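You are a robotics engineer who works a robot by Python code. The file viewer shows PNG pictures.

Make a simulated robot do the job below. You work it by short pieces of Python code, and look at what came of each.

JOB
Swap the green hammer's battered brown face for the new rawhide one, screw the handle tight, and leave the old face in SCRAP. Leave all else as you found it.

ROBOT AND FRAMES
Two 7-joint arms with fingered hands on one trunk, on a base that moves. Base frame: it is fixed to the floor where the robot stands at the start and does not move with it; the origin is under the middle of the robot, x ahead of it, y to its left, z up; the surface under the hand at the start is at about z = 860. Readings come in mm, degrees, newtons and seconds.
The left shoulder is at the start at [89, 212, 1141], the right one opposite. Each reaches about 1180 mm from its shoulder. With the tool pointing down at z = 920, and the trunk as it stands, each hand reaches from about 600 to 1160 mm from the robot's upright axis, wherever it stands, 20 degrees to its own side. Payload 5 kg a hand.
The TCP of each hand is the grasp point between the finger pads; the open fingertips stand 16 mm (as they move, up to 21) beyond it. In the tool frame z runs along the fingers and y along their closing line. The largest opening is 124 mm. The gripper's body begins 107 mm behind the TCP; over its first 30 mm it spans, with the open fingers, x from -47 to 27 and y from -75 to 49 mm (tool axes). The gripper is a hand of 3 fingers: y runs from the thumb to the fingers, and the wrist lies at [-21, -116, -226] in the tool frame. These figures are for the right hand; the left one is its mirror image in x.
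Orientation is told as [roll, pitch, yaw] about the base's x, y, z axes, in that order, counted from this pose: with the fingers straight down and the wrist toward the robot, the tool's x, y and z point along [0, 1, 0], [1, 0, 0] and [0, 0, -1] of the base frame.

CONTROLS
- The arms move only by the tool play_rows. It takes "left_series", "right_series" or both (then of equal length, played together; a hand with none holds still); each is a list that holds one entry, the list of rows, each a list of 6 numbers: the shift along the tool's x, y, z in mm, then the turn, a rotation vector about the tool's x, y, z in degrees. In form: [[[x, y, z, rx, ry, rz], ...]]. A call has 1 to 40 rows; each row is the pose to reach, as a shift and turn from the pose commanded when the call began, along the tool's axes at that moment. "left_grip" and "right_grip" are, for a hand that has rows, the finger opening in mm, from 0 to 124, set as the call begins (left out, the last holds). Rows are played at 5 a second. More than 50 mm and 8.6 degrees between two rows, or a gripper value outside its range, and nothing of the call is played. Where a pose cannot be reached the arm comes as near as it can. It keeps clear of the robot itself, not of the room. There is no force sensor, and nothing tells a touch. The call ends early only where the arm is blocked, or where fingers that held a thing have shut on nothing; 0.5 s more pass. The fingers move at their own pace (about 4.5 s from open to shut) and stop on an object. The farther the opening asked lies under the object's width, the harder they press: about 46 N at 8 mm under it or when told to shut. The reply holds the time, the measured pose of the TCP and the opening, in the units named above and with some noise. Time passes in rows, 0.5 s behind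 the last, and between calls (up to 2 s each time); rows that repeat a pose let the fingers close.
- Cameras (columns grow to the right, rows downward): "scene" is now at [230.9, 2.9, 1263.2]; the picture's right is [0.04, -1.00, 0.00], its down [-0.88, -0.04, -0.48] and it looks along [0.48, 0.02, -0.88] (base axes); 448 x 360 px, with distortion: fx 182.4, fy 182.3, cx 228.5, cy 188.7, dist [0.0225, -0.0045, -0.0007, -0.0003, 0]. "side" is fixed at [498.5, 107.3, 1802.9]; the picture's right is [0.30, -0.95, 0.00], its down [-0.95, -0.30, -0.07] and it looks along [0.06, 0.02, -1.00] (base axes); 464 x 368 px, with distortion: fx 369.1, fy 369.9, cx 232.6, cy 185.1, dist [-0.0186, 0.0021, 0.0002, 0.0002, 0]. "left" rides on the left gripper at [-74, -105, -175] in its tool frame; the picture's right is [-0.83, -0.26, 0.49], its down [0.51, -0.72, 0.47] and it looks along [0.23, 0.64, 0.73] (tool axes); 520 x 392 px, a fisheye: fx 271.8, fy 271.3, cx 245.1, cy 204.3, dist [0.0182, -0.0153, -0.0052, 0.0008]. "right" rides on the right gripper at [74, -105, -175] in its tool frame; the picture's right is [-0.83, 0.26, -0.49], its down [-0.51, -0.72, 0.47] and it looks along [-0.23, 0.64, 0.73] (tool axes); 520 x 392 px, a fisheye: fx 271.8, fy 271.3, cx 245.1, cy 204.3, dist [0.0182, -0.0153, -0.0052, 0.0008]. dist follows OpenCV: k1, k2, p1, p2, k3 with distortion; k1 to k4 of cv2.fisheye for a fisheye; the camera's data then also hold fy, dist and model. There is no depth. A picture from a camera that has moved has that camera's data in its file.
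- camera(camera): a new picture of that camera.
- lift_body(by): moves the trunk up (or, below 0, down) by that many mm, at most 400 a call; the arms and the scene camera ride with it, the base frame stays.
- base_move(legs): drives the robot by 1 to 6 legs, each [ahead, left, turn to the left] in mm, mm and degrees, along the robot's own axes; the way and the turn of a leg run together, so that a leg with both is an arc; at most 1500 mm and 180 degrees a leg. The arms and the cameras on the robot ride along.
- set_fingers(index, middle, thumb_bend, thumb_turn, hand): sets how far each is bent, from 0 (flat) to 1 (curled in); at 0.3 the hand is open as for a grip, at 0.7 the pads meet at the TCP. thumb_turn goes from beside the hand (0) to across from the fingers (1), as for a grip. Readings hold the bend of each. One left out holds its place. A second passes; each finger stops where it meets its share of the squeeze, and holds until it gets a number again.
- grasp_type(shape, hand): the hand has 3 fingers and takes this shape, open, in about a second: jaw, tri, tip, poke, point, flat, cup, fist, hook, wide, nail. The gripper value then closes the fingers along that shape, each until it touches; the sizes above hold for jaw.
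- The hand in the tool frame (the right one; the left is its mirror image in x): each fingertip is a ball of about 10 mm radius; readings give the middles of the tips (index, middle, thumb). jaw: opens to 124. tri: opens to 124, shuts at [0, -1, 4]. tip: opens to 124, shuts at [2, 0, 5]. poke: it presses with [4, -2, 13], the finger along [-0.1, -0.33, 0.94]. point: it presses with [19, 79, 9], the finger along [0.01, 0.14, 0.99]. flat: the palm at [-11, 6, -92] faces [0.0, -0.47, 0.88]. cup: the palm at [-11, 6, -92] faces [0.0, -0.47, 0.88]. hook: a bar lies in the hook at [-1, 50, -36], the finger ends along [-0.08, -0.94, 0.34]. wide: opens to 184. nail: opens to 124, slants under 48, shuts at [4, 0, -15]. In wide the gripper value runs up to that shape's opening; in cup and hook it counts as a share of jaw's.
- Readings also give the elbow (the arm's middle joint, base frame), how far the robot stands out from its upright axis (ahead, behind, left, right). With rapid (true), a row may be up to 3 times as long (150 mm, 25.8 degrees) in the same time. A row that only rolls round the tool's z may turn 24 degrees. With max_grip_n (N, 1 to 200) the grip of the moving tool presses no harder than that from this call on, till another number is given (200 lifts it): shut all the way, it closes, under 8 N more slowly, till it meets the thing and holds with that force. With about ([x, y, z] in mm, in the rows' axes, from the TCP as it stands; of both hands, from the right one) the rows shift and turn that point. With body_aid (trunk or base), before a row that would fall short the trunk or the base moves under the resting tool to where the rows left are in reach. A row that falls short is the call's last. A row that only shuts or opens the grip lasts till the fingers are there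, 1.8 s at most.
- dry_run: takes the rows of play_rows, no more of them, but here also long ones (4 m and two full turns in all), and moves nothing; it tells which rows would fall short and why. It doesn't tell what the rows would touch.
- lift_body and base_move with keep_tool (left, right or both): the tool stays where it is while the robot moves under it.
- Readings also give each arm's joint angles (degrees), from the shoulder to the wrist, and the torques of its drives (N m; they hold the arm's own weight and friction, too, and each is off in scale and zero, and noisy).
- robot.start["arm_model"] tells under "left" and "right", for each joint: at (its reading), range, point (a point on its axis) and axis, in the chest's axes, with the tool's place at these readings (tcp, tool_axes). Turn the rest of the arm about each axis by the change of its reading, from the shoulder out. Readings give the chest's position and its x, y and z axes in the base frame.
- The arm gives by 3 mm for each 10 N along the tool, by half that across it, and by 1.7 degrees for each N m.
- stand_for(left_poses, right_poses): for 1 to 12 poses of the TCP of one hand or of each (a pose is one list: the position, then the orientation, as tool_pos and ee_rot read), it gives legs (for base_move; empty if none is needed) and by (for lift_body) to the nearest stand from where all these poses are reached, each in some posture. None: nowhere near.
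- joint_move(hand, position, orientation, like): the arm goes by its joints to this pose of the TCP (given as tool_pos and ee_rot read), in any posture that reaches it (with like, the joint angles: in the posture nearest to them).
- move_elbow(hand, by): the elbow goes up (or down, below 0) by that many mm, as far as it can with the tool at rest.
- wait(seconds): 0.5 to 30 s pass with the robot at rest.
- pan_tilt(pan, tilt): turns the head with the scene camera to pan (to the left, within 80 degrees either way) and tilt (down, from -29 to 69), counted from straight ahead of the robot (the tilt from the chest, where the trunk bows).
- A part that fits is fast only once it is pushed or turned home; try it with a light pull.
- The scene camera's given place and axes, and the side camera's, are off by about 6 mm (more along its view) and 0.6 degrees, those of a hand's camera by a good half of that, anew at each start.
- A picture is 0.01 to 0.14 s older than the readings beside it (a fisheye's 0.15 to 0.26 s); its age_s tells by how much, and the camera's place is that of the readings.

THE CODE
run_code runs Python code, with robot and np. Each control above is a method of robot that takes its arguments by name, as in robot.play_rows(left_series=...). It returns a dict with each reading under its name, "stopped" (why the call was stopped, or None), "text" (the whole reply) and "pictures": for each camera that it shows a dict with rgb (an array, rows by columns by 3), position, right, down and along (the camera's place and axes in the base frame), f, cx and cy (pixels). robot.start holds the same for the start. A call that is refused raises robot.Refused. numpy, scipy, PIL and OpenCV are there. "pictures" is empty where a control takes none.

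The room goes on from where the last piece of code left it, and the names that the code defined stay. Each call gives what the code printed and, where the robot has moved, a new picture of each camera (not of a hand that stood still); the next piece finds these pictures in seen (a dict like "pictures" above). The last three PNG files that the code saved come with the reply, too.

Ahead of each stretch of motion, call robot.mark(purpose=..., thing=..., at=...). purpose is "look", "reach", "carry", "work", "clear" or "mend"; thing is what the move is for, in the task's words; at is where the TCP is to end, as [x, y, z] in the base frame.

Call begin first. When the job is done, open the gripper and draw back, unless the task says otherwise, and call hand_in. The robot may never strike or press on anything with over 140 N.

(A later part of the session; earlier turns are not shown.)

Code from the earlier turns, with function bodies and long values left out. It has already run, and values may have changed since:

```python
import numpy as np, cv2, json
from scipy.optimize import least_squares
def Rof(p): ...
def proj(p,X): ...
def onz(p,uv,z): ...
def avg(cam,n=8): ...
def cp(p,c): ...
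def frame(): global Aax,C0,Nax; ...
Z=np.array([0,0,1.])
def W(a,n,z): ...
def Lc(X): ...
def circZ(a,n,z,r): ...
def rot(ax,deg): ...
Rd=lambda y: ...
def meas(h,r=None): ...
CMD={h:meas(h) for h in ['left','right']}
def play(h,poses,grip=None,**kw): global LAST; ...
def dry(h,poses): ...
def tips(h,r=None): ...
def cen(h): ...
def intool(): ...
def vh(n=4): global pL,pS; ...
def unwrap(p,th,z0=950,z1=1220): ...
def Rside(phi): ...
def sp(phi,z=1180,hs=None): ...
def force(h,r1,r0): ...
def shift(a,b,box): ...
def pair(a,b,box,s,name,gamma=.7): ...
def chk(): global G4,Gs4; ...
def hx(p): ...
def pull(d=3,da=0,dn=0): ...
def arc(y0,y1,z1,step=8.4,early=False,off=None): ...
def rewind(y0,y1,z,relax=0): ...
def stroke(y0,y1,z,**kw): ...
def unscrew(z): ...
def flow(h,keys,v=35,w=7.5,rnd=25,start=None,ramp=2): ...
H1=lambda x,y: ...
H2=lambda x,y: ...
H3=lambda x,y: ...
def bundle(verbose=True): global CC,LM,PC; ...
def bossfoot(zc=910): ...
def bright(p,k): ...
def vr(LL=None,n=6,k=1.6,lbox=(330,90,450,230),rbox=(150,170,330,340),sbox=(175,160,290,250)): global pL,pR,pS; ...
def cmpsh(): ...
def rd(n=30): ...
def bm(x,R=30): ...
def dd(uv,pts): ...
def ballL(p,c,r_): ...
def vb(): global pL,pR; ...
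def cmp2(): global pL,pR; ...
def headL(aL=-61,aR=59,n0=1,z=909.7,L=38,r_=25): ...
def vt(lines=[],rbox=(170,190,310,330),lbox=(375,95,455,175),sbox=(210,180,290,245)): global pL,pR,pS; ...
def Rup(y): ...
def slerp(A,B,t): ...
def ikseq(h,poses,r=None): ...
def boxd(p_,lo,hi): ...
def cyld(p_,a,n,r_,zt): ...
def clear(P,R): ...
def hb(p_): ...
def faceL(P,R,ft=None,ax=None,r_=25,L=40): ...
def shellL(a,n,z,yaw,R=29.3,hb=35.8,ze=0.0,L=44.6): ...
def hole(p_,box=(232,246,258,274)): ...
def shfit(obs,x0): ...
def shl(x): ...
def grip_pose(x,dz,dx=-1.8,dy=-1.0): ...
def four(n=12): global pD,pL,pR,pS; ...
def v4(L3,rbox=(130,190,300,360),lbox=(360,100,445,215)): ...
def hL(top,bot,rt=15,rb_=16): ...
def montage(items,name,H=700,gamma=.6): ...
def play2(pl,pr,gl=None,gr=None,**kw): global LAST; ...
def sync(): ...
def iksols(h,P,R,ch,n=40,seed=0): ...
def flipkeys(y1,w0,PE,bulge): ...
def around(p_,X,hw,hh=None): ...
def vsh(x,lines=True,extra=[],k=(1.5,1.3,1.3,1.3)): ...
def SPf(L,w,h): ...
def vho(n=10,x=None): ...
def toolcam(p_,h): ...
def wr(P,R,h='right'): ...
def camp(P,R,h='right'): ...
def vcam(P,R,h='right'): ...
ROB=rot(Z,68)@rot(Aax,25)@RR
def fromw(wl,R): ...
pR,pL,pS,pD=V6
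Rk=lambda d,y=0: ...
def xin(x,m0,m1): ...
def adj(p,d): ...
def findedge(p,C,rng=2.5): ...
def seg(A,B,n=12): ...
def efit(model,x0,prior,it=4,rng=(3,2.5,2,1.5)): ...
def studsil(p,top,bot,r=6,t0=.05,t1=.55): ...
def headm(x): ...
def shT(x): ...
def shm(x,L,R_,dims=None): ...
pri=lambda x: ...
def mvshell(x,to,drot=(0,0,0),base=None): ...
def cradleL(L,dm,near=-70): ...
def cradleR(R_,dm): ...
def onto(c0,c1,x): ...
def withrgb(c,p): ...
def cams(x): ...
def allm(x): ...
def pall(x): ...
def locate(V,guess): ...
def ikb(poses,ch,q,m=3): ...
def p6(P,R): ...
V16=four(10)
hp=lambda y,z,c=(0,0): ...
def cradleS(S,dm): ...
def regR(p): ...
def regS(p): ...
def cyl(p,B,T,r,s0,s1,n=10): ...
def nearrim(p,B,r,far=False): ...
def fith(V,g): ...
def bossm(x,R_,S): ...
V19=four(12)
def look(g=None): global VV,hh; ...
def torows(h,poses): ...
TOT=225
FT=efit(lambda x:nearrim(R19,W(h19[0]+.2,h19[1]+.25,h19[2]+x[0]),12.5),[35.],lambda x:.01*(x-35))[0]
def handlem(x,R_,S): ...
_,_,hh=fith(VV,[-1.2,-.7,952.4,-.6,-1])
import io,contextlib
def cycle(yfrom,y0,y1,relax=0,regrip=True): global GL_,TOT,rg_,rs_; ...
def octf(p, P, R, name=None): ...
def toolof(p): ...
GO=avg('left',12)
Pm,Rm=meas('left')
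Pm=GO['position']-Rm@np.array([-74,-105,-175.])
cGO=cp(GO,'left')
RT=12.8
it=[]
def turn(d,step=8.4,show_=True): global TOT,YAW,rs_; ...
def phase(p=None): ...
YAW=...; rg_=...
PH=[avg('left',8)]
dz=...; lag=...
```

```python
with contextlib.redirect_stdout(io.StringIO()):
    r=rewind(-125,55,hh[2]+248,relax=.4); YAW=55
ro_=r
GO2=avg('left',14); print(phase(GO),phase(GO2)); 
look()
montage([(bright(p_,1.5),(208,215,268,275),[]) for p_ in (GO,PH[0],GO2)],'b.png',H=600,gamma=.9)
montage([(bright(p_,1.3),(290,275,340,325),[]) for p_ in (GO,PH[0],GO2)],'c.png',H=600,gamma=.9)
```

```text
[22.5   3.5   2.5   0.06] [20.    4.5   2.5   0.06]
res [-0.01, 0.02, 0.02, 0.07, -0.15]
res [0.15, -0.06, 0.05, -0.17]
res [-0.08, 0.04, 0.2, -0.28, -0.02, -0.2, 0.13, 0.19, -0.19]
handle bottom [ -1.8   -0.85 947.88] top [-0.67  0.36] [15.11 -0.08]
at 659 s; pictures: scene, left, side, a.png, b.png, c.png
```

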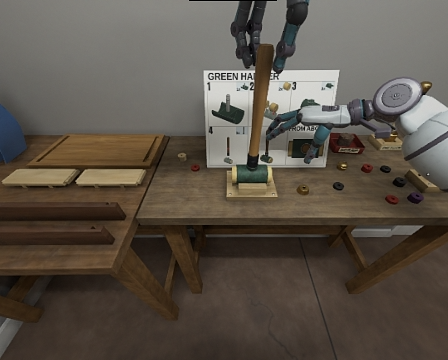

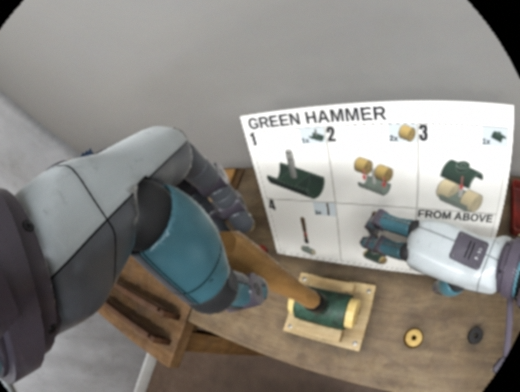

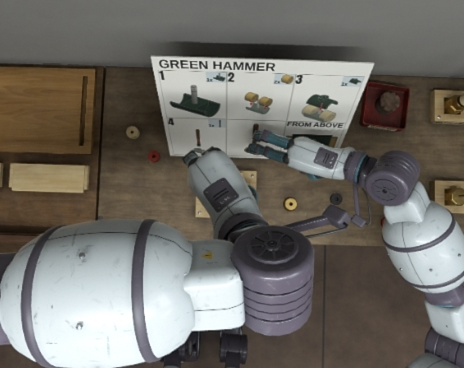

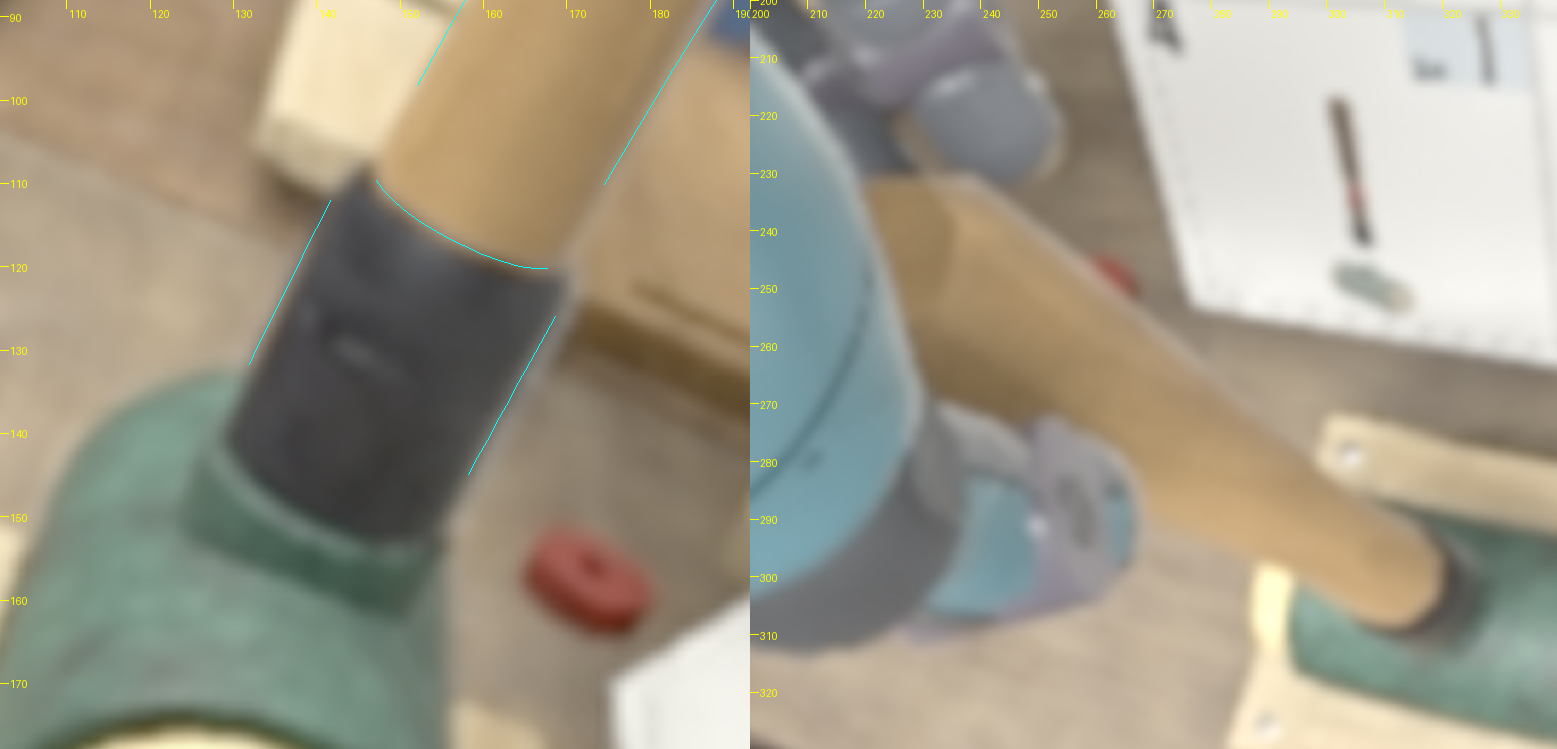

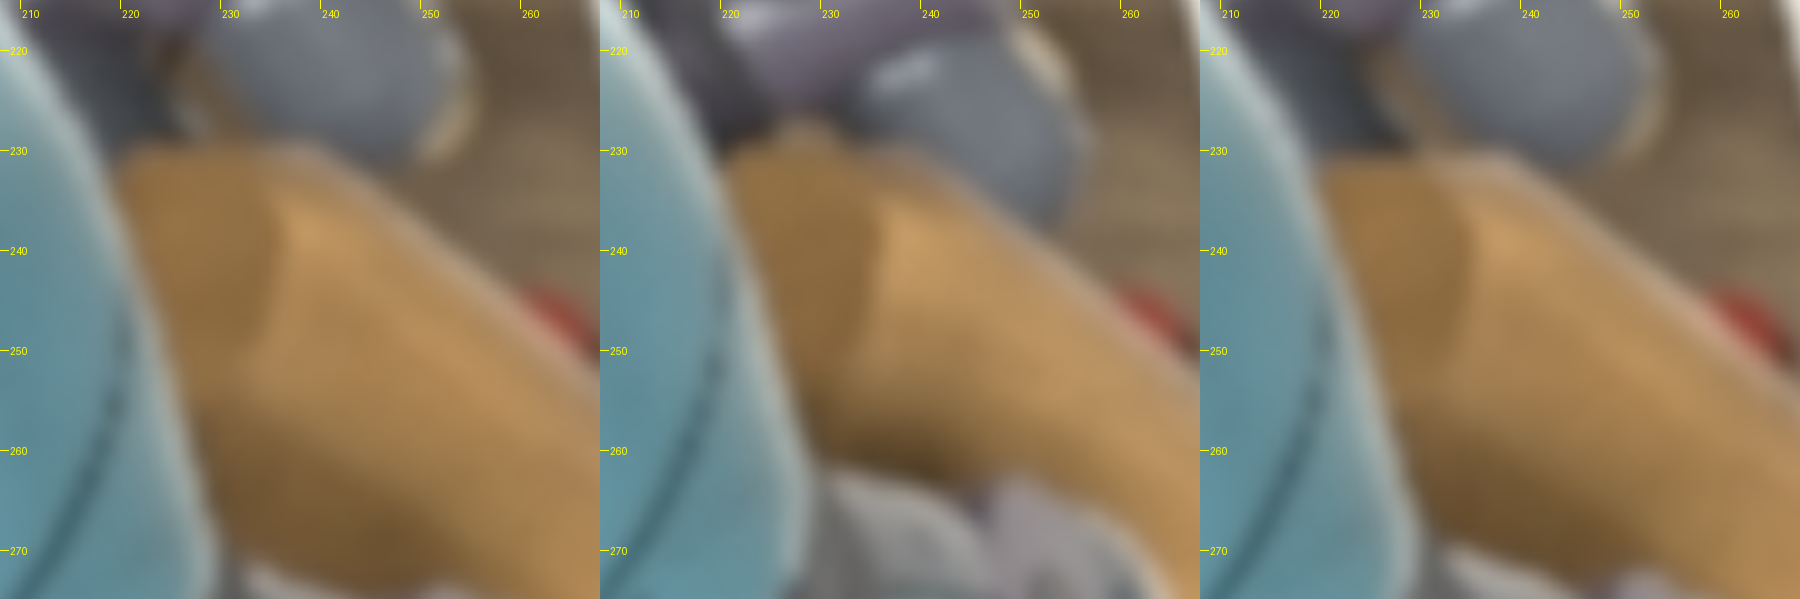

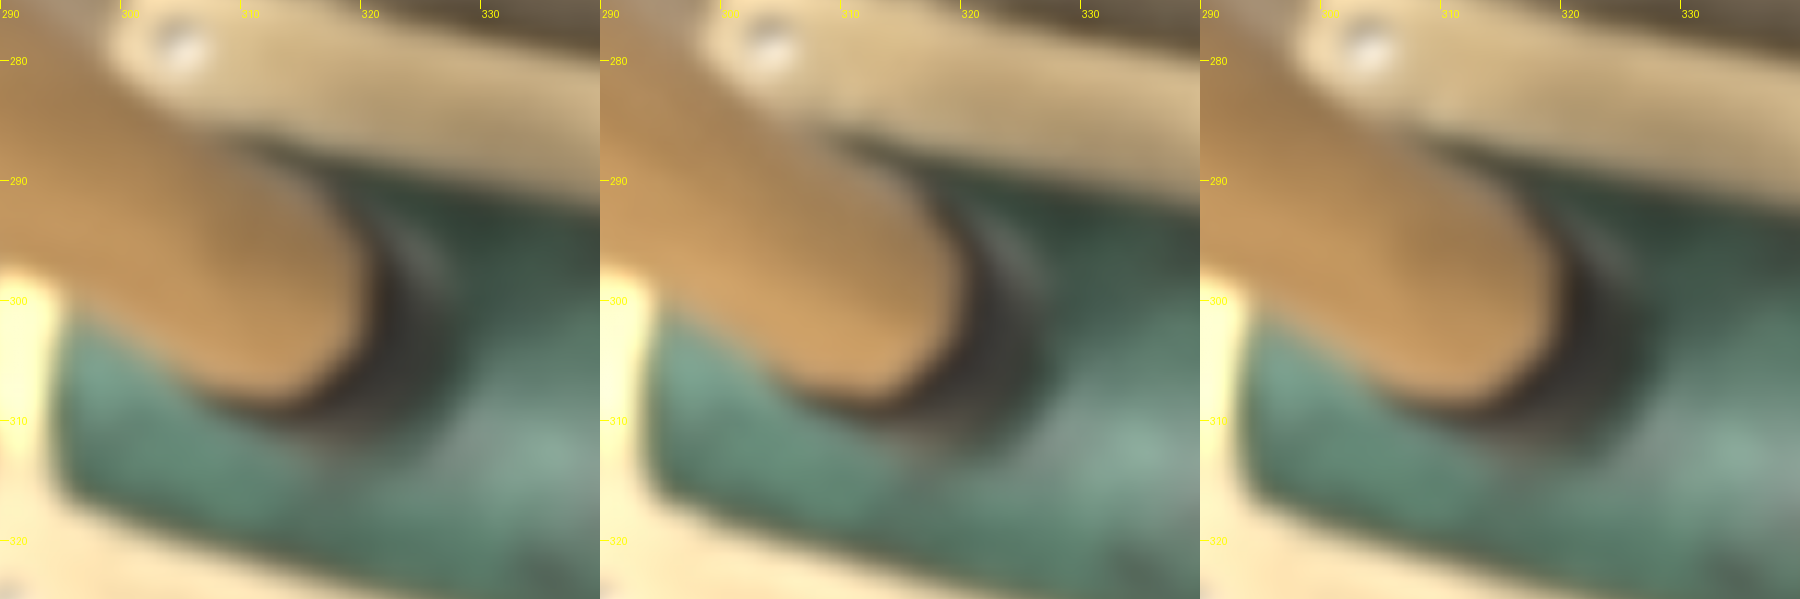

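```python
with contextlib.redirect_stdout(io.StringIO()):
    rg_=play('left',[CMD['left']],grip=19)
PH=[avg('left',8)]; print(rg_['left_width'],rg_['left_joint torques'])
for d in (45,45):
    dz,lag=turn(d); PH.append(VV[1])
    if dz>-d/360*1.75*.4 or lag>.45 or rs_['left_joint torques'][6]<-.03 or np.abs(hh[3:5]).max()>4: break
montage([(bright(p_,1.3),(208,215,268,275),[]) for p_ in PH],'b.png',H=600,gamma=.9)
montage([(bright(p_,1.3),(290,275,340,325),[]) for p_ in PH],'c.png',H=600,gamma=.9)
```

```text
22.8 [38.8, 2.43, 13.94, -9.18, -1.09, -0.44, 0.13]
TOTAL 1900 yaw 10 lag 0.1 handle [ -1.79  -0.91 947.78  -0.78   0.12] dz -0.10 w 24.5 tq [37.54, -1.0, 15.04, -7.0, -0.92, 0.55, 0.09] [[-9.1, 20.2, 4.8], [15.0, 19.3, 4.8], [-0.4, -23.0, 3.2]] None
TOTAL 1945 yaw -35 lag 0.1 handle [ -2.33  -0.26 948.8   -7.31   7.95] dz 1.02 w 23.7 tq [40.21, -0.87, 16.31, -6.59, -0.49, 1.0, 0.11] [[-7.2, 14.1, 3.1], [15.0, 22.4, 5.4], [0.2, -19.9, 2.9]] None
at 674 s; pictures: scene, left, side, a.png, b.png, c.png
```

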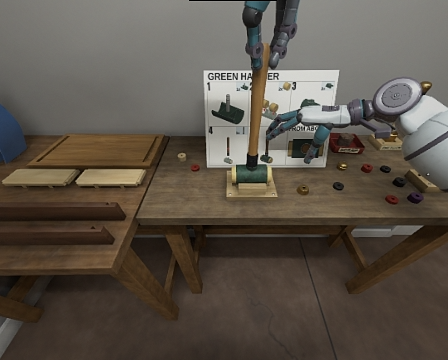

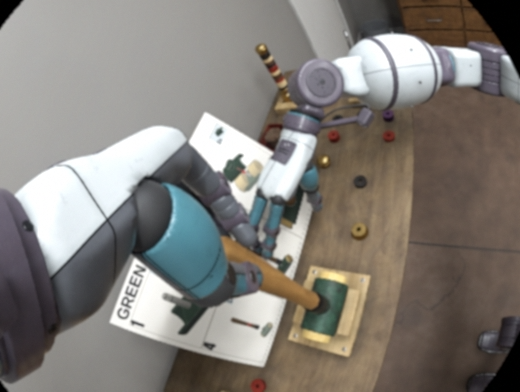

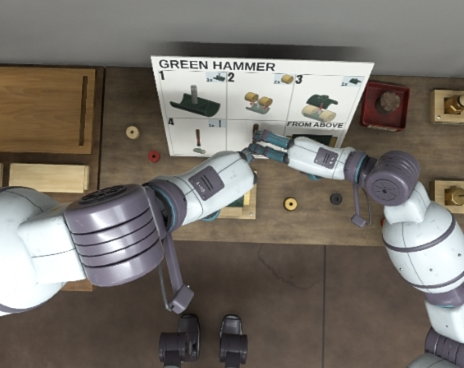

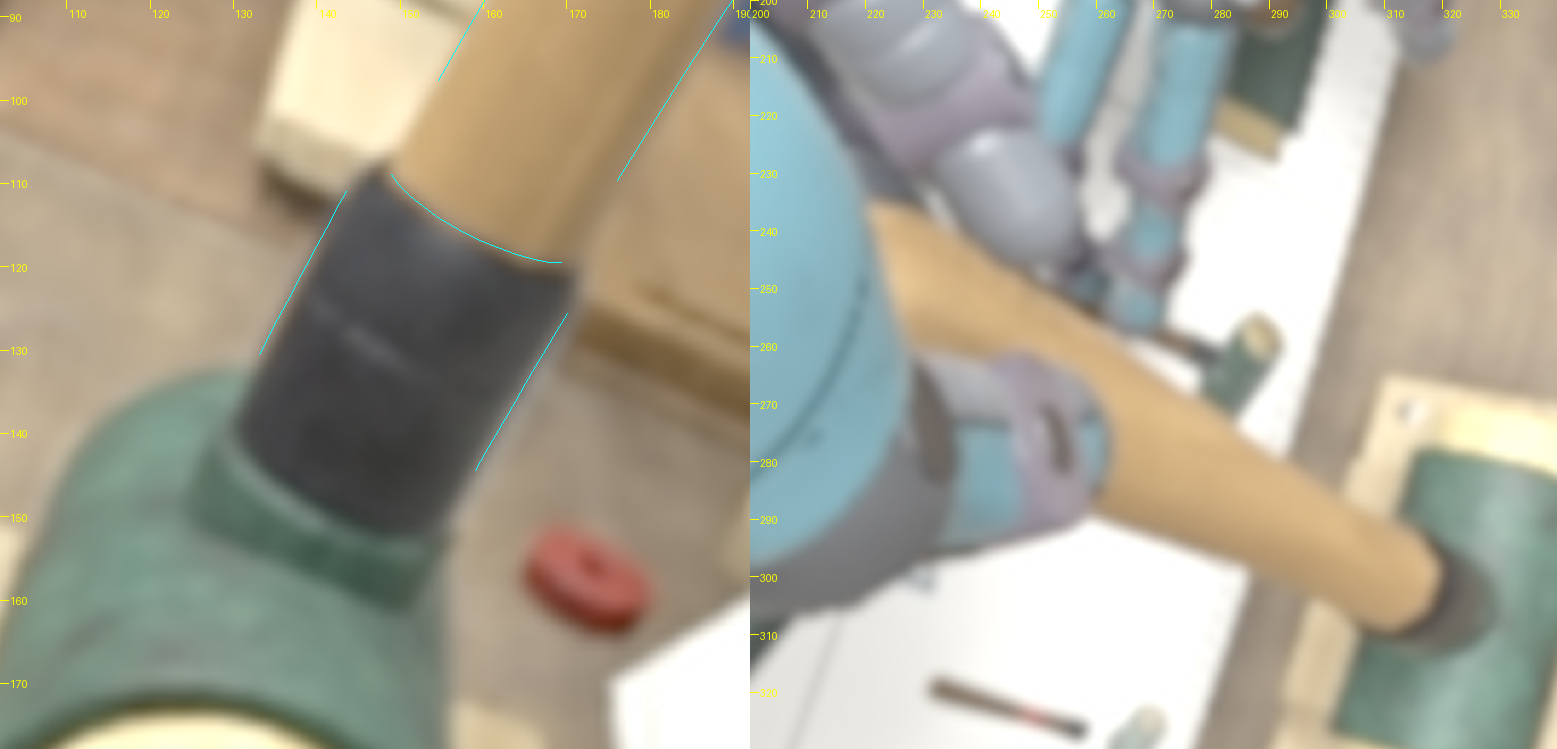

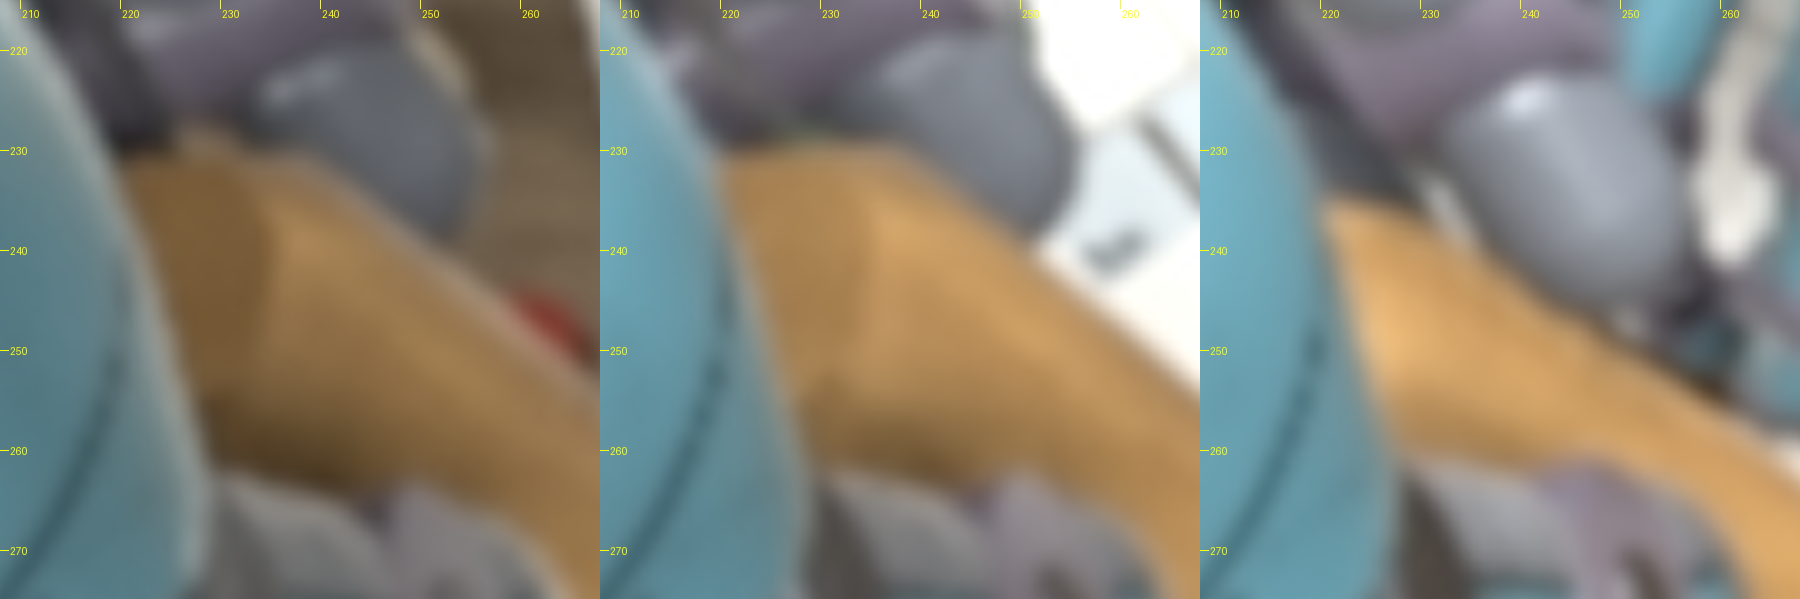

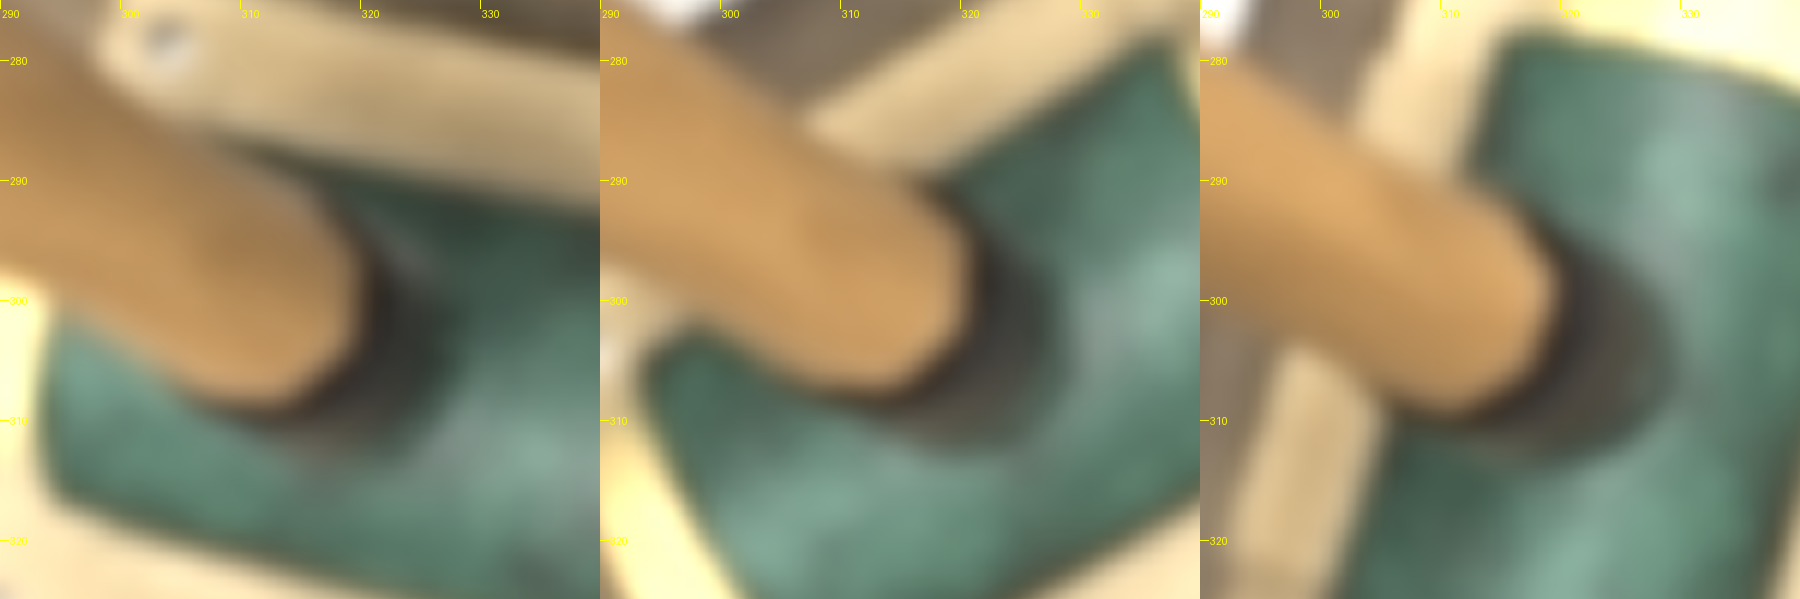

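```python
P,R=CMD['left']; v=6.3*Aax-8.0*Nax
robot.mark(purpose='mend',thing="green hammer's handle",at=list(map(float,P+v)))
r=play('left',[(P+v*t,R) for t in (.2,.5,.8,1)]); look([-1.8,-.8,947.7,-1,0])
if np.abs(hh[3:5]-[-1,0]).max()<3:
    r=play('left',[CMD['left']]*2,grip=50); look()
```

```text
left t 675.4 stop None loc [   8.08  -12.21 1195.5 ] rpy [0.2, -0.3, -34.9] d [ 1.76 -0.11 -0.25] drot [-0.01 -0.36  0.1 ] w 23.2
   tips [[-7.5, 12.0, 3.5], [15.5, 22.6, 5.1], [1.4, -21.0, 3.0]] q [142.7, 32.0, -77.2, 107.4, 94.6, -73.7, 29.9] tq [40.15, -0.59, 16.89, -6.24, -0.09, 1.1, 0.16] chest [-56.0, 39.4, 1149.8]
res [-0.01, 0.01, 0.02, 0.09, -0.12]
res [0.19, -0.06, 0.05, -0.2]
res [-0.1, 0.05, 0.23, -0.22, -0.01, -0.24, 0.24, 0.12, -0.11]
handle bottom [ -1.64  -0.81 947.86] top [-1.29  0.83] [15.07 -0.36]
left t 682.8 stop None loc [   6.03  -11.75 1196.1 ] rpy [0.2, -0.2, -35.2] d [-0.29  0.36  0.35] drot [ 0.05 -0.28 -0.2 ] w 50.1
   tips [[-8.9, 34.0, 5.0], [16.1, 35.0, 5.3], [-0.3, -35.6, 2.9]] q [142.7, 32.1, -77.2, 107.3, 94.8, -73.7, 29.7] tq [39.02, -1.55, 15.71, -6.4, -0.31, 1.15, 0.1] chest [-56.4, 39.5, 1149.8]
res [-0.02, 0.03, 0.03, 0.07, -0.16]
res [0.15, -0.07, 0.06, -0.17]
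res [-0.1, 0.09, 0.24, -0.25, -0.01, -0.29, 0.21, 0.14, -0.14]
handle bottom [ -1.69  -0.81 947.7 ] top [-0.6   0.44] [15.09 -0.32]
at 687 s; pictures: scene, left, side, a.png
```

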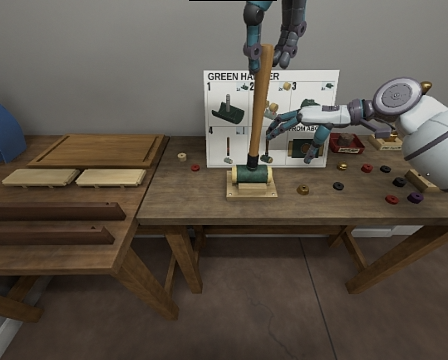

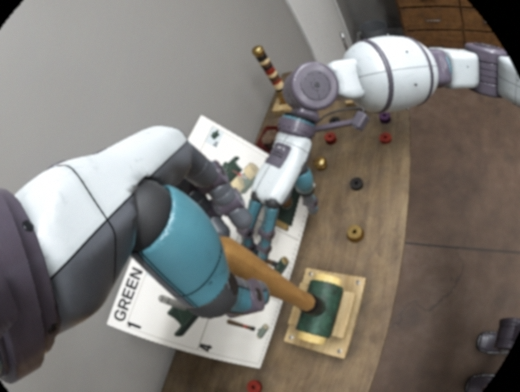

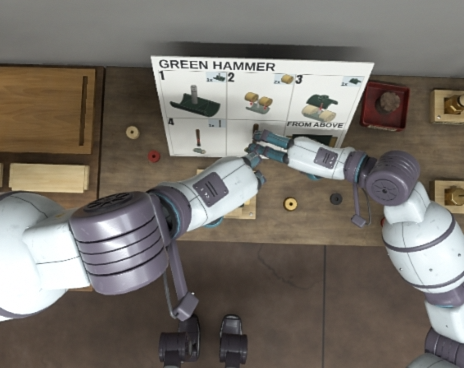

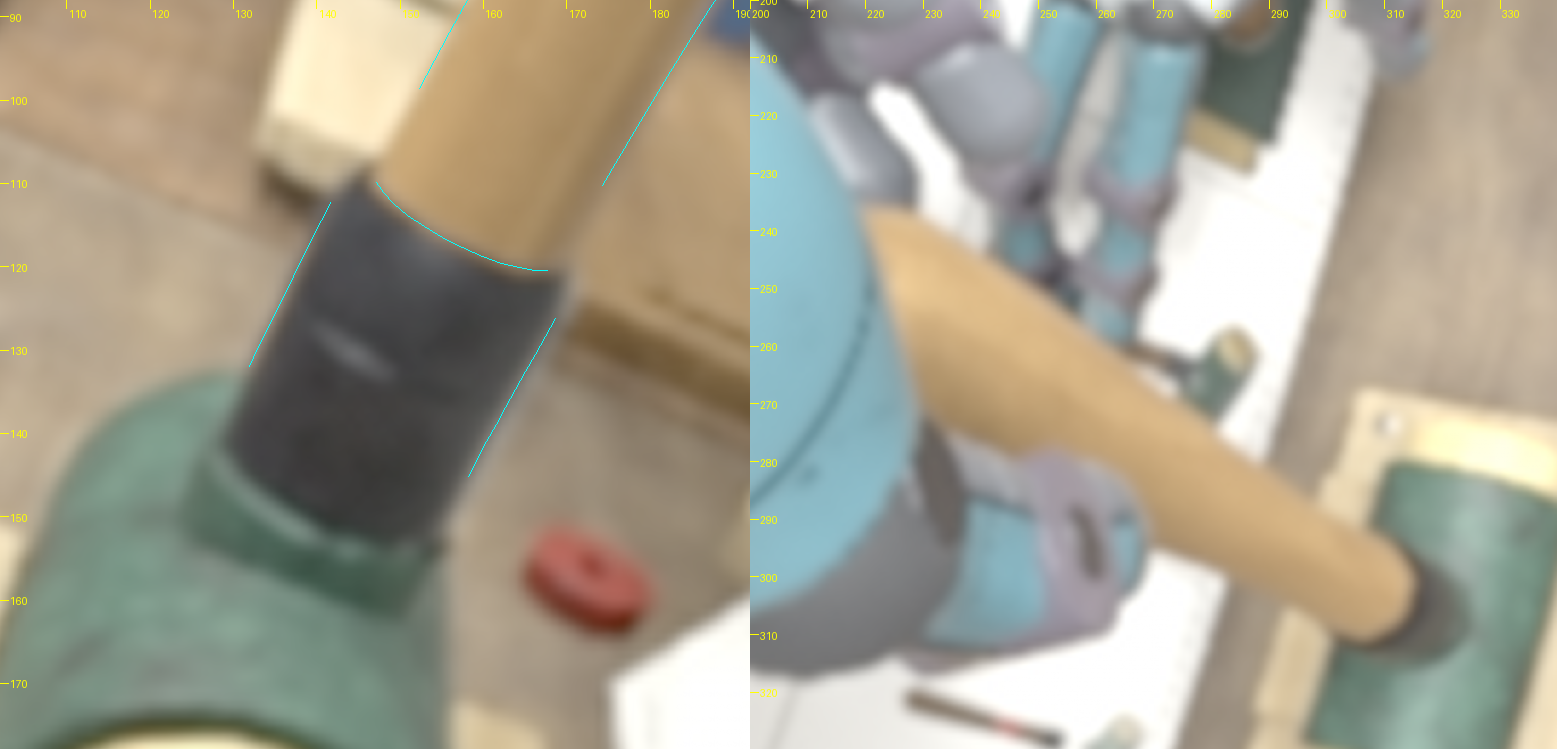

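```python
def octb(p,z=None,c0=None):
    z=z or hh[2]+FT; c0=hh[:2] if c0 is None else c0
    v=Lc(p['position'])[:2]-c0; t0=np.arctan2(v[1],v[0]); ts=t0+np.linspace(-1.25,1.25,60); c=np.array(c0,float)
    for it in range(3):
        e,nn,w=findedge(p,[W(c[0]+12.5*np.cos(t),c[1]+12.5*np.sin(t),z) for t in ts],2.2)
        X=np.array([Lc(onz(p,u,z))[:2] for u in e])[w>.5]
        c=least_squares(lambda x:np.r_[np.linalg.norm(X-x[:2],axis=1)-x[2],2*(x[2]-12.5)],np.r_[c,12.5],loss='soft_l1',f_scale=.5).x[:2]
    d=X-c; r_=np.linalg.norm(d,axis=1); th=np.arctan2(d[:,1],d[:,0])
    A=np.c_[np.cos(8*th),np.sin(8*th),np.ones_like(th),np.cos(th),np.sin(th),np.cos(2*th),np.sin(2*th)]; k=np.linalg.lstsq(A,r_,rcond=None)[0]
    return round(np.degrees(np.arctan2(k[1],k[0]))/8,1),round(np.hypot(k[0],k[1]),2),c.round(1)
print('corner angle from the head axis (CCW+), amplitude, centre')
print('1495',octb(cp(GO,'left'),949.75+FT),'1855',octb(cp(GO2,'left')),'1900',octb(PH[1]),'tilted',octb(PH[2]),'now',octb(VV[1]))
RSG=lambda y: rot(Z,y)@np.c_[Z,Nax,-Aax]
print(np.linalg.det(RSG(0)))
```

```text
corner angle from the head axis (CCW+), amplitude, centre
1495 (np.float64(-11.1), np.float64(0.2), array([-1.4, -1.1])) 1855 (np.float64(-11.6), np.float64(0.21), array([-3. , -1.3])) 1900 (np.float64(-8.9), np.float64(0.19), array([-1. , -1.1])) tilted (np.float64(21.4), np.float64(0.21), array([-2.5,  1.7])) now (np.float64(-19.9), np.float64(0.17), array([0.7, 2.4]))
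0.9999999999999999
at 687 s; pictures: none, as the robot has not moved
```

```python
HC=W(-1.4,-0.5,1025); OR=np.array([0,-.3,4.])
sg_=lambda y,back=0,d=np.zeros(3):(HC+d-RSG(y)@(OR+[0,0,back]),RSG(y))
YR=0
pr=flow('right',[(W(150,25,1000),slerp(ROB,RSG(YR),.5)),sg_(YR,75),sg_(YR)],v=18,w=6,rnd=16,ramp=3); pr.append(pr[-1])
o=ikseq('right',pr)
for (P,R),(q,pts) in list(zip(pr,o))[::3]: print(Lc(P).round(),'fing',Lc(P+R@[-3,85,10]).round(),'th',Lc(P+R@[0,-75,15]).round(),'cam',Lc(camp(P,R)).round(),'wr',Lc(wr(P,R)).round(),'el',Lc(pts[3]).round(),q.round())
P,R=CMD['left']; LOB=(W(-.6,.4,1266)-Rd(-55)@np.array([-25,15,0.]),Rd(-55))
pl=flow('left',[(P+56*Z,R),LOB],v=10,w=4,rnd=8,ramp=2)
t=robot.dry_run(right_series=[torows('right',pr+[sg_(-25),sg_(-50),sg_(-85)])])['text']; print(t); dry('left',pl)
```

```text
[127.  82. 952.] fing [ 53. 117. 980.] th [183.  58. 906.] cam [ 256.  -49. 1067.] wr [ 323.   27. 1106.] el [ 533. -341.  978.] [ 83.  57. -40. 104. 109. -56. -38.]
[133.  66. 966.] fing [ 67. 111. 997.] th [180.  30. 917.] cam [ 270.  -57. 1080.] wr [ 346.   18. 1097.] el [ 544. -360.  978.] [ 80.  59. -37. 104. 116. -54. -31.]
[142.  45. 983.] fing [  88.  103. 1016.] th [174.  -5. 936.] cam [ 288.  -70. 1095.] wr [ 372.   -3. 1080.] el [ 560. -392.  980.] [ 75.  63. -34. 106. 125. -49. -22.]
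[ 147.   25. 1000.] fing [ 106.   94. 1029.] th [165. -37. 959.] cam [ 304.  -83. 1105.] wr [ 388.  -32. 1061.] el [ 575. -426.  987.] [ 68.  67. -32. 109. 134. -42. -14.]
[ 123.   16. 1009.] fing [  94.   94. 1030.] th [126. -55. 980.] cam [ 288.  -89. 1104.] wr [ 366.  -58. 1036.] el [ 580. -442.  987.] [ 65.  68. -33. 113. 139. -31.  -3.]
[  97.    6. 1018.] fing [  80.   90. 1026.] th [  89.  -68. 1005.] cam [ 268.  -97. 1102.] wr [ 333.  -90. 1015.] el [ 584. -453.  991.] [ 63.  70. -35. 119. 143. -19.   7.]
[  64.   -0. 1025.] fing [  54.   85. 1022.] th [  49.  -75. 1025.] cam [ 239. -105. 1099.] wr [ 290. -116. 1004.] el [ 585. -446. 1000.] [ 67.  70. -44. 124. 145.  -7.  16.]
[  16.   -0. 1025.] fing [   6.   85. 1022.] th [   1.  -75. 1025.] cam [ 191. -105. 1099.] wr [ 242. -116. 1004.] el [ 577. -405. 1016.] [ 82.  69. -61. 126. 144.   1.  18.]
[   3.   -0. 1025.] fing [  -7.   85. 1022.] th [ -12.  -75. 1025.] cam [ 178. -105. 1099.] wr [ 229. -116. 1004.] el [ 573. -393. 1021.] [ 86.  68. -65. 126. 145.   3.  18.]
every row is in reach
right fingertips at the last pose, as now bent (base frame): [[551.0, 66.0, 1034.0], [552.0, 65.0, 1011.0], [499.0, 200.0, 1026.0]]
13 every row is in reach
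left fingertips at the last pose, as now bent (base frame): [[551.0, 124.0, 1262.0], [572.0, 138.0, 1262.0], [518.0, 187.0, 1264.0]]
at 689 s; pictures: scene, side
```

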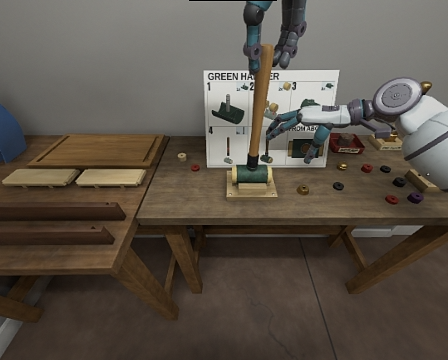

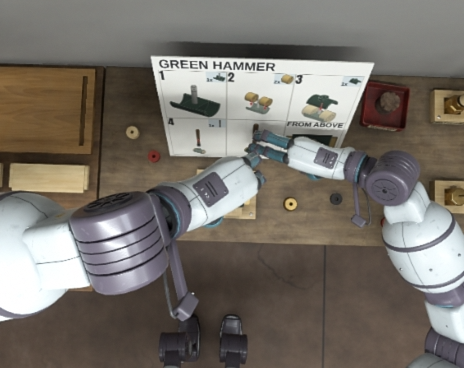

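```python
robot.mark(purpose='reach',thing="green hammer's handle",at=list(map(float,pr[-1][0])))
rt0=play2(pl,pr,gr=50)
T0=four(12)
print([Lc(t).round(1) for t in tips('right')])
Lh=hL(W(-.6,.4,1219),W(-1.7,-.8,947.7),rt=12.5,rb_=15)+[circZ(*Lc(t),10) for t in tips('right')]+[circZ(-1.4,-.5,1025,12.5)]
montage([(bright(pL,1.2),(255,215,375,335),Lh),(bright(pR,1.3),around(pR,HC,70),Lh),(bright(pS,1.2),around(pS,HC,35),Lh)],'a.png',H=620)
montage([(bright(pL,1.2),(255,215,375,335),[]),(bright(pR,1.3),around(pR,HC,70),[]),(bright(pS,1.2),around(pS,HC,35),[])],'b.png',H=620)
```

```text
left t 693.9 stop None loc [ -23.13   19.69 1266.  ] rpy [0.1, 0.0, -55.1] d [-0.04  0.73  0.  ] drot [ 0.06 -0.08 -0.1 ] w 50.1
   tips [[-8.9, 34.0, 5.0], [16.1, 35.0, 5.3], [-0.3, -35.6, 2.9]] q [141.1, 30.2, -70.0, 93.1, 108.9, -80.0, -0.6] tq [41.0, -1.72, 15.35, -4.53, 0.28, 1.38, 0.14] chest [-57.7, 38.9, 1150.8]
right t 693.9 stop None loc [  -0.18    1.39 1024.6 ] rpy [90.2, 0.0, 15.4] d [-2.78  1.59 -0.4 ] drot [ 0.19  0.05 -0.1 ] w 51.1
   tips [[7.6, 33.7, 4.7], [-15.0, 35.1, 5.2], [-0.5, -35.4, 2.9]] q [87.8, 67.8, -67.9, 126.1, 135.4, 3.5, 27.6] tq [27.67, 15.66, 18.01, 7.14, -0.25, 0.95, -0.16] chest [-57.7, 38.9, 1150.8]
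[array([  -4.8,   35.1, 1032.2]), array([  -5.4,   36.5, 1009.6]), array([  -3.2,  -34. , 1024.1])]
at 694 s; pictures: scene, right, left, side, a.png, b.png
```

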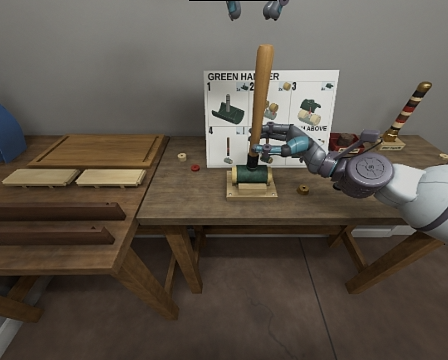

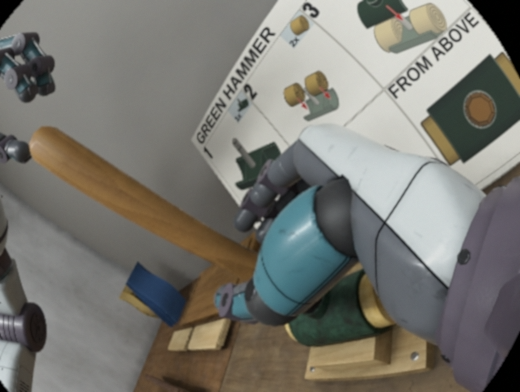

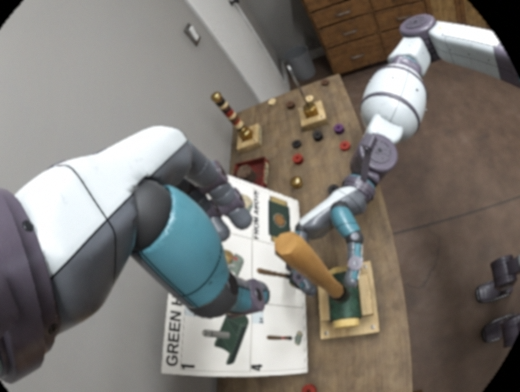

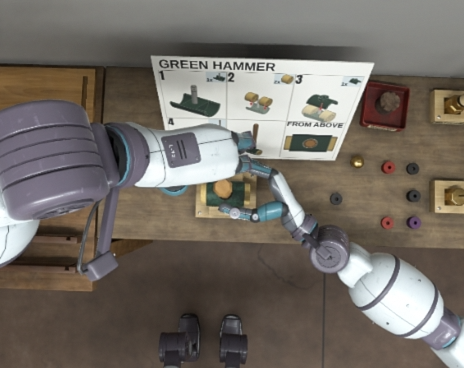

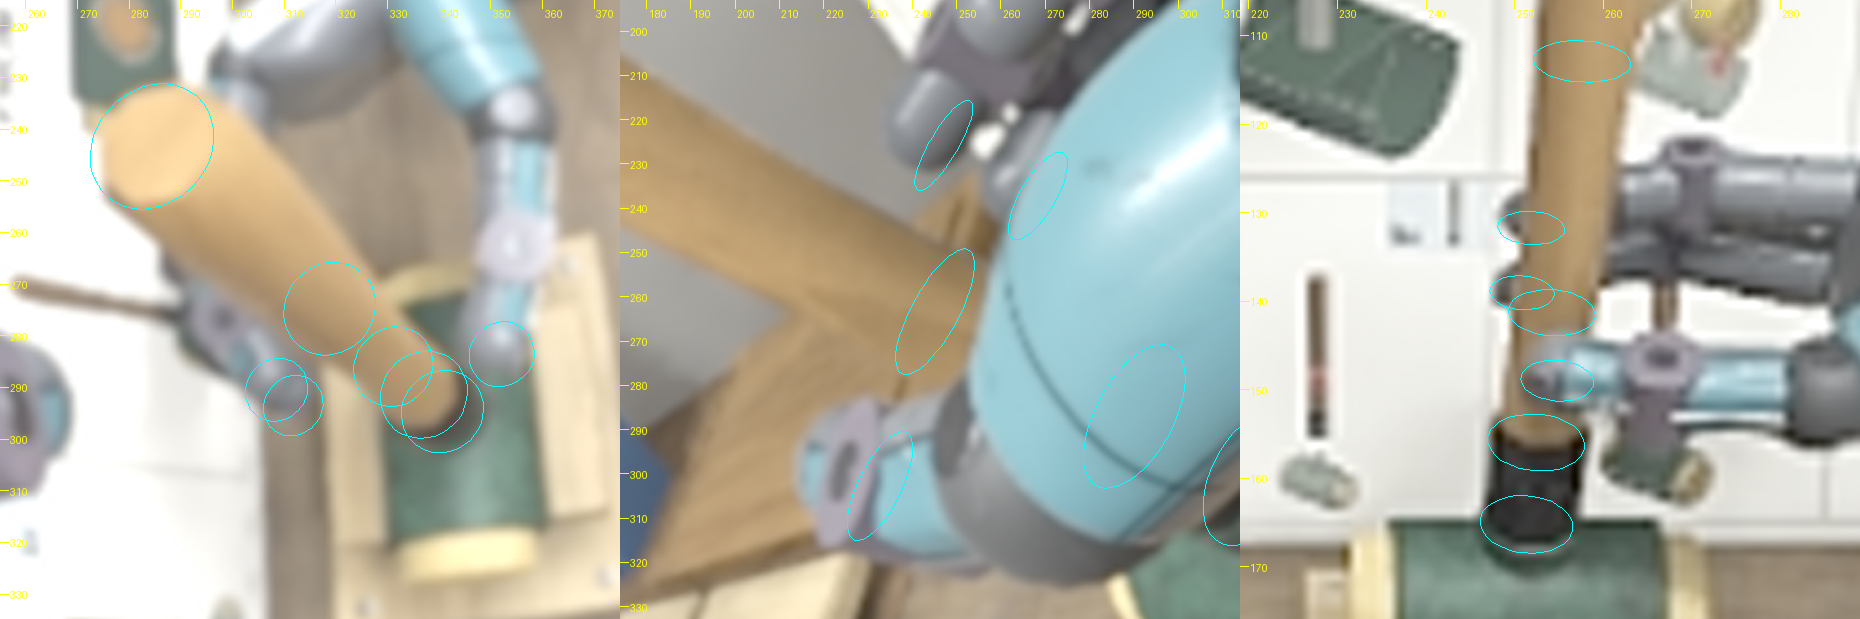

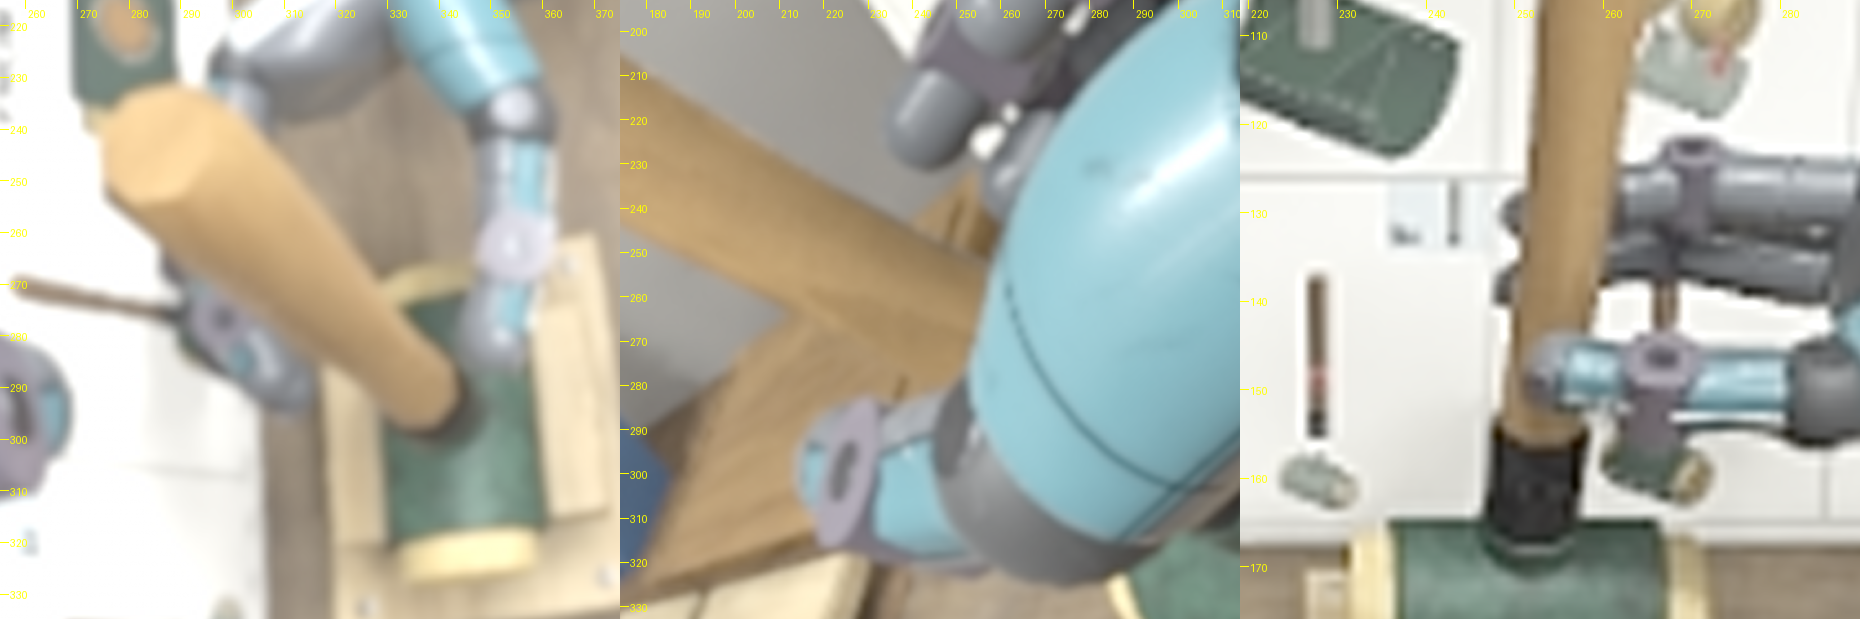

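```python
def octt(p,g=(-.6,.4),show_=False):
    def m(x):
        cs=[np.array([x[0]+x[2]*np.cos(t),x[1]+x[2]*np.sin(t),1219]) for t in np.radians(x[3]+45*np.arange(9))]
        return [(p,[W(*(cs[i]+(cs[i+1]-cs[i])*t)) for t in np.linspace(.12,.88,7)]) for i in range(8)]
    from scipy.ndimage import map_coordinates as mc
    im=np.log(np.asarray(p['rgb'],float)+5)
    def score(x):
        t=np.radians(x[3]+45*np.arange(9)); uv=proj(p,np.array([W(x[0]+x[2]*np.cos(u),x[1]+x[2]*np.sin(u),1219) for u in t])); f=np.linspace(.04,.96,12)[None,:,None]
        pts=(uv[:-1,None]+(uv[1:]-uv[:-1])[:,None]*f).reshape(-1,2); d=uv[1:]-uv[:-1]; nn=np.repeat(np.c_[-d[:,1],d[:,0]]/np.linalg.norm(d,axis=1)[:,None],12,0)
        gq=np.linalg.norm([mc(im[...,k],(pts+.5*nn).T[::-1],order=1)-mc(im[...,k],(pts-.5*nn).T[::-1],order=1) for k in range(3)],axis=0)
        return -np.log(gq.reshape(8,12).mean(1)+.01).mean()
    from scipy.optimize import minimize
    bs=min((minimize(score,[g[0]+da,g[1]+dn,11.8,ph],method='Nelder-Mead',options=dict(initial_simplex=np.array([g[0]+da,g[1]+dn,11.8,ph])+np.r_[np.zeros((1,4)),np.diag([.7,.7,.4,5])],xatol=.05,fatol=1e-4)) for ph in (-35,-20,-5) for da,dn in ((0,0),(1,-1.5),(-1,-1.5))),key=lambda s:s.fun)
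    return bs.x,[c for _,c in m(bs.x)]
x_,L0=octt(T0[1]); print('top octagon',x_.round(1),'ferrule',octb(T0[1]))
HC=W(-0.2,-1.3,1025)
robot.mark(purpose='reach',thing="green hammer's handle",at=list(map(float,sg_(0)[0])))
rt1=play('right',[sg_(0)]*2,grip=14,max_grip_n=46); force('right',rt1,rt0)
T1=four(12); x_,L1=octt(T1[1]); print('top octagon',x_.round(1))
print([Lc(t).round(1) for t in tips('right')])
montage([(bright(T0[1],1.1),(260,220,370,330),L0),(bright(pL,1.1),(260,220,370,330),L1),(bright(pS,1.2),around(pS,HC-15*Z,40),[])],'a.png',H=620)
```

```text
top octagon [  0.2  -0.5  12.7 -23.7] ferrule (np.float64(20.8), np.float64(0.25), array([-0.9,  0.2]))
right t 694.8 stop None loc [   1.99   -0.87 1026.6 ] rpy [90.1, 0.0, 15.4] d [-1.81  0.13  1.6 ] drot [ 0.1   0.03 -0.1 ] w 22.4
   tips [[8.0, 20.1, 5.3], [-15.6, 20.6, 4.8], [0.2, -24.0, 4.4]] q [87.7, 68.1, -67.7, 126.3, 135.4, 3.4, 27.7] tq [25.62, 13.87, 18.24, 5.44, -0.63, 0.91, -0.1] chest [-57.7, 38.8, 1150.8]
dtq [-2.05 -1.79  0.23 -1.7  -0.38 -0.04  0.06] F(a,n,z) by hand [-3.57  3.34 -1.74] Mz(tool) 0.02
top octagon [  0.2  -0.6  12.8 -24. ]
[array([  -3.3,   19.2, 1034.6]), array([  -2.8,   19.7, 1011. ]), array([  -2.5,  -24.9, 1026.8])]
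at 695 s; pictures: scene, right, side, a.png
```

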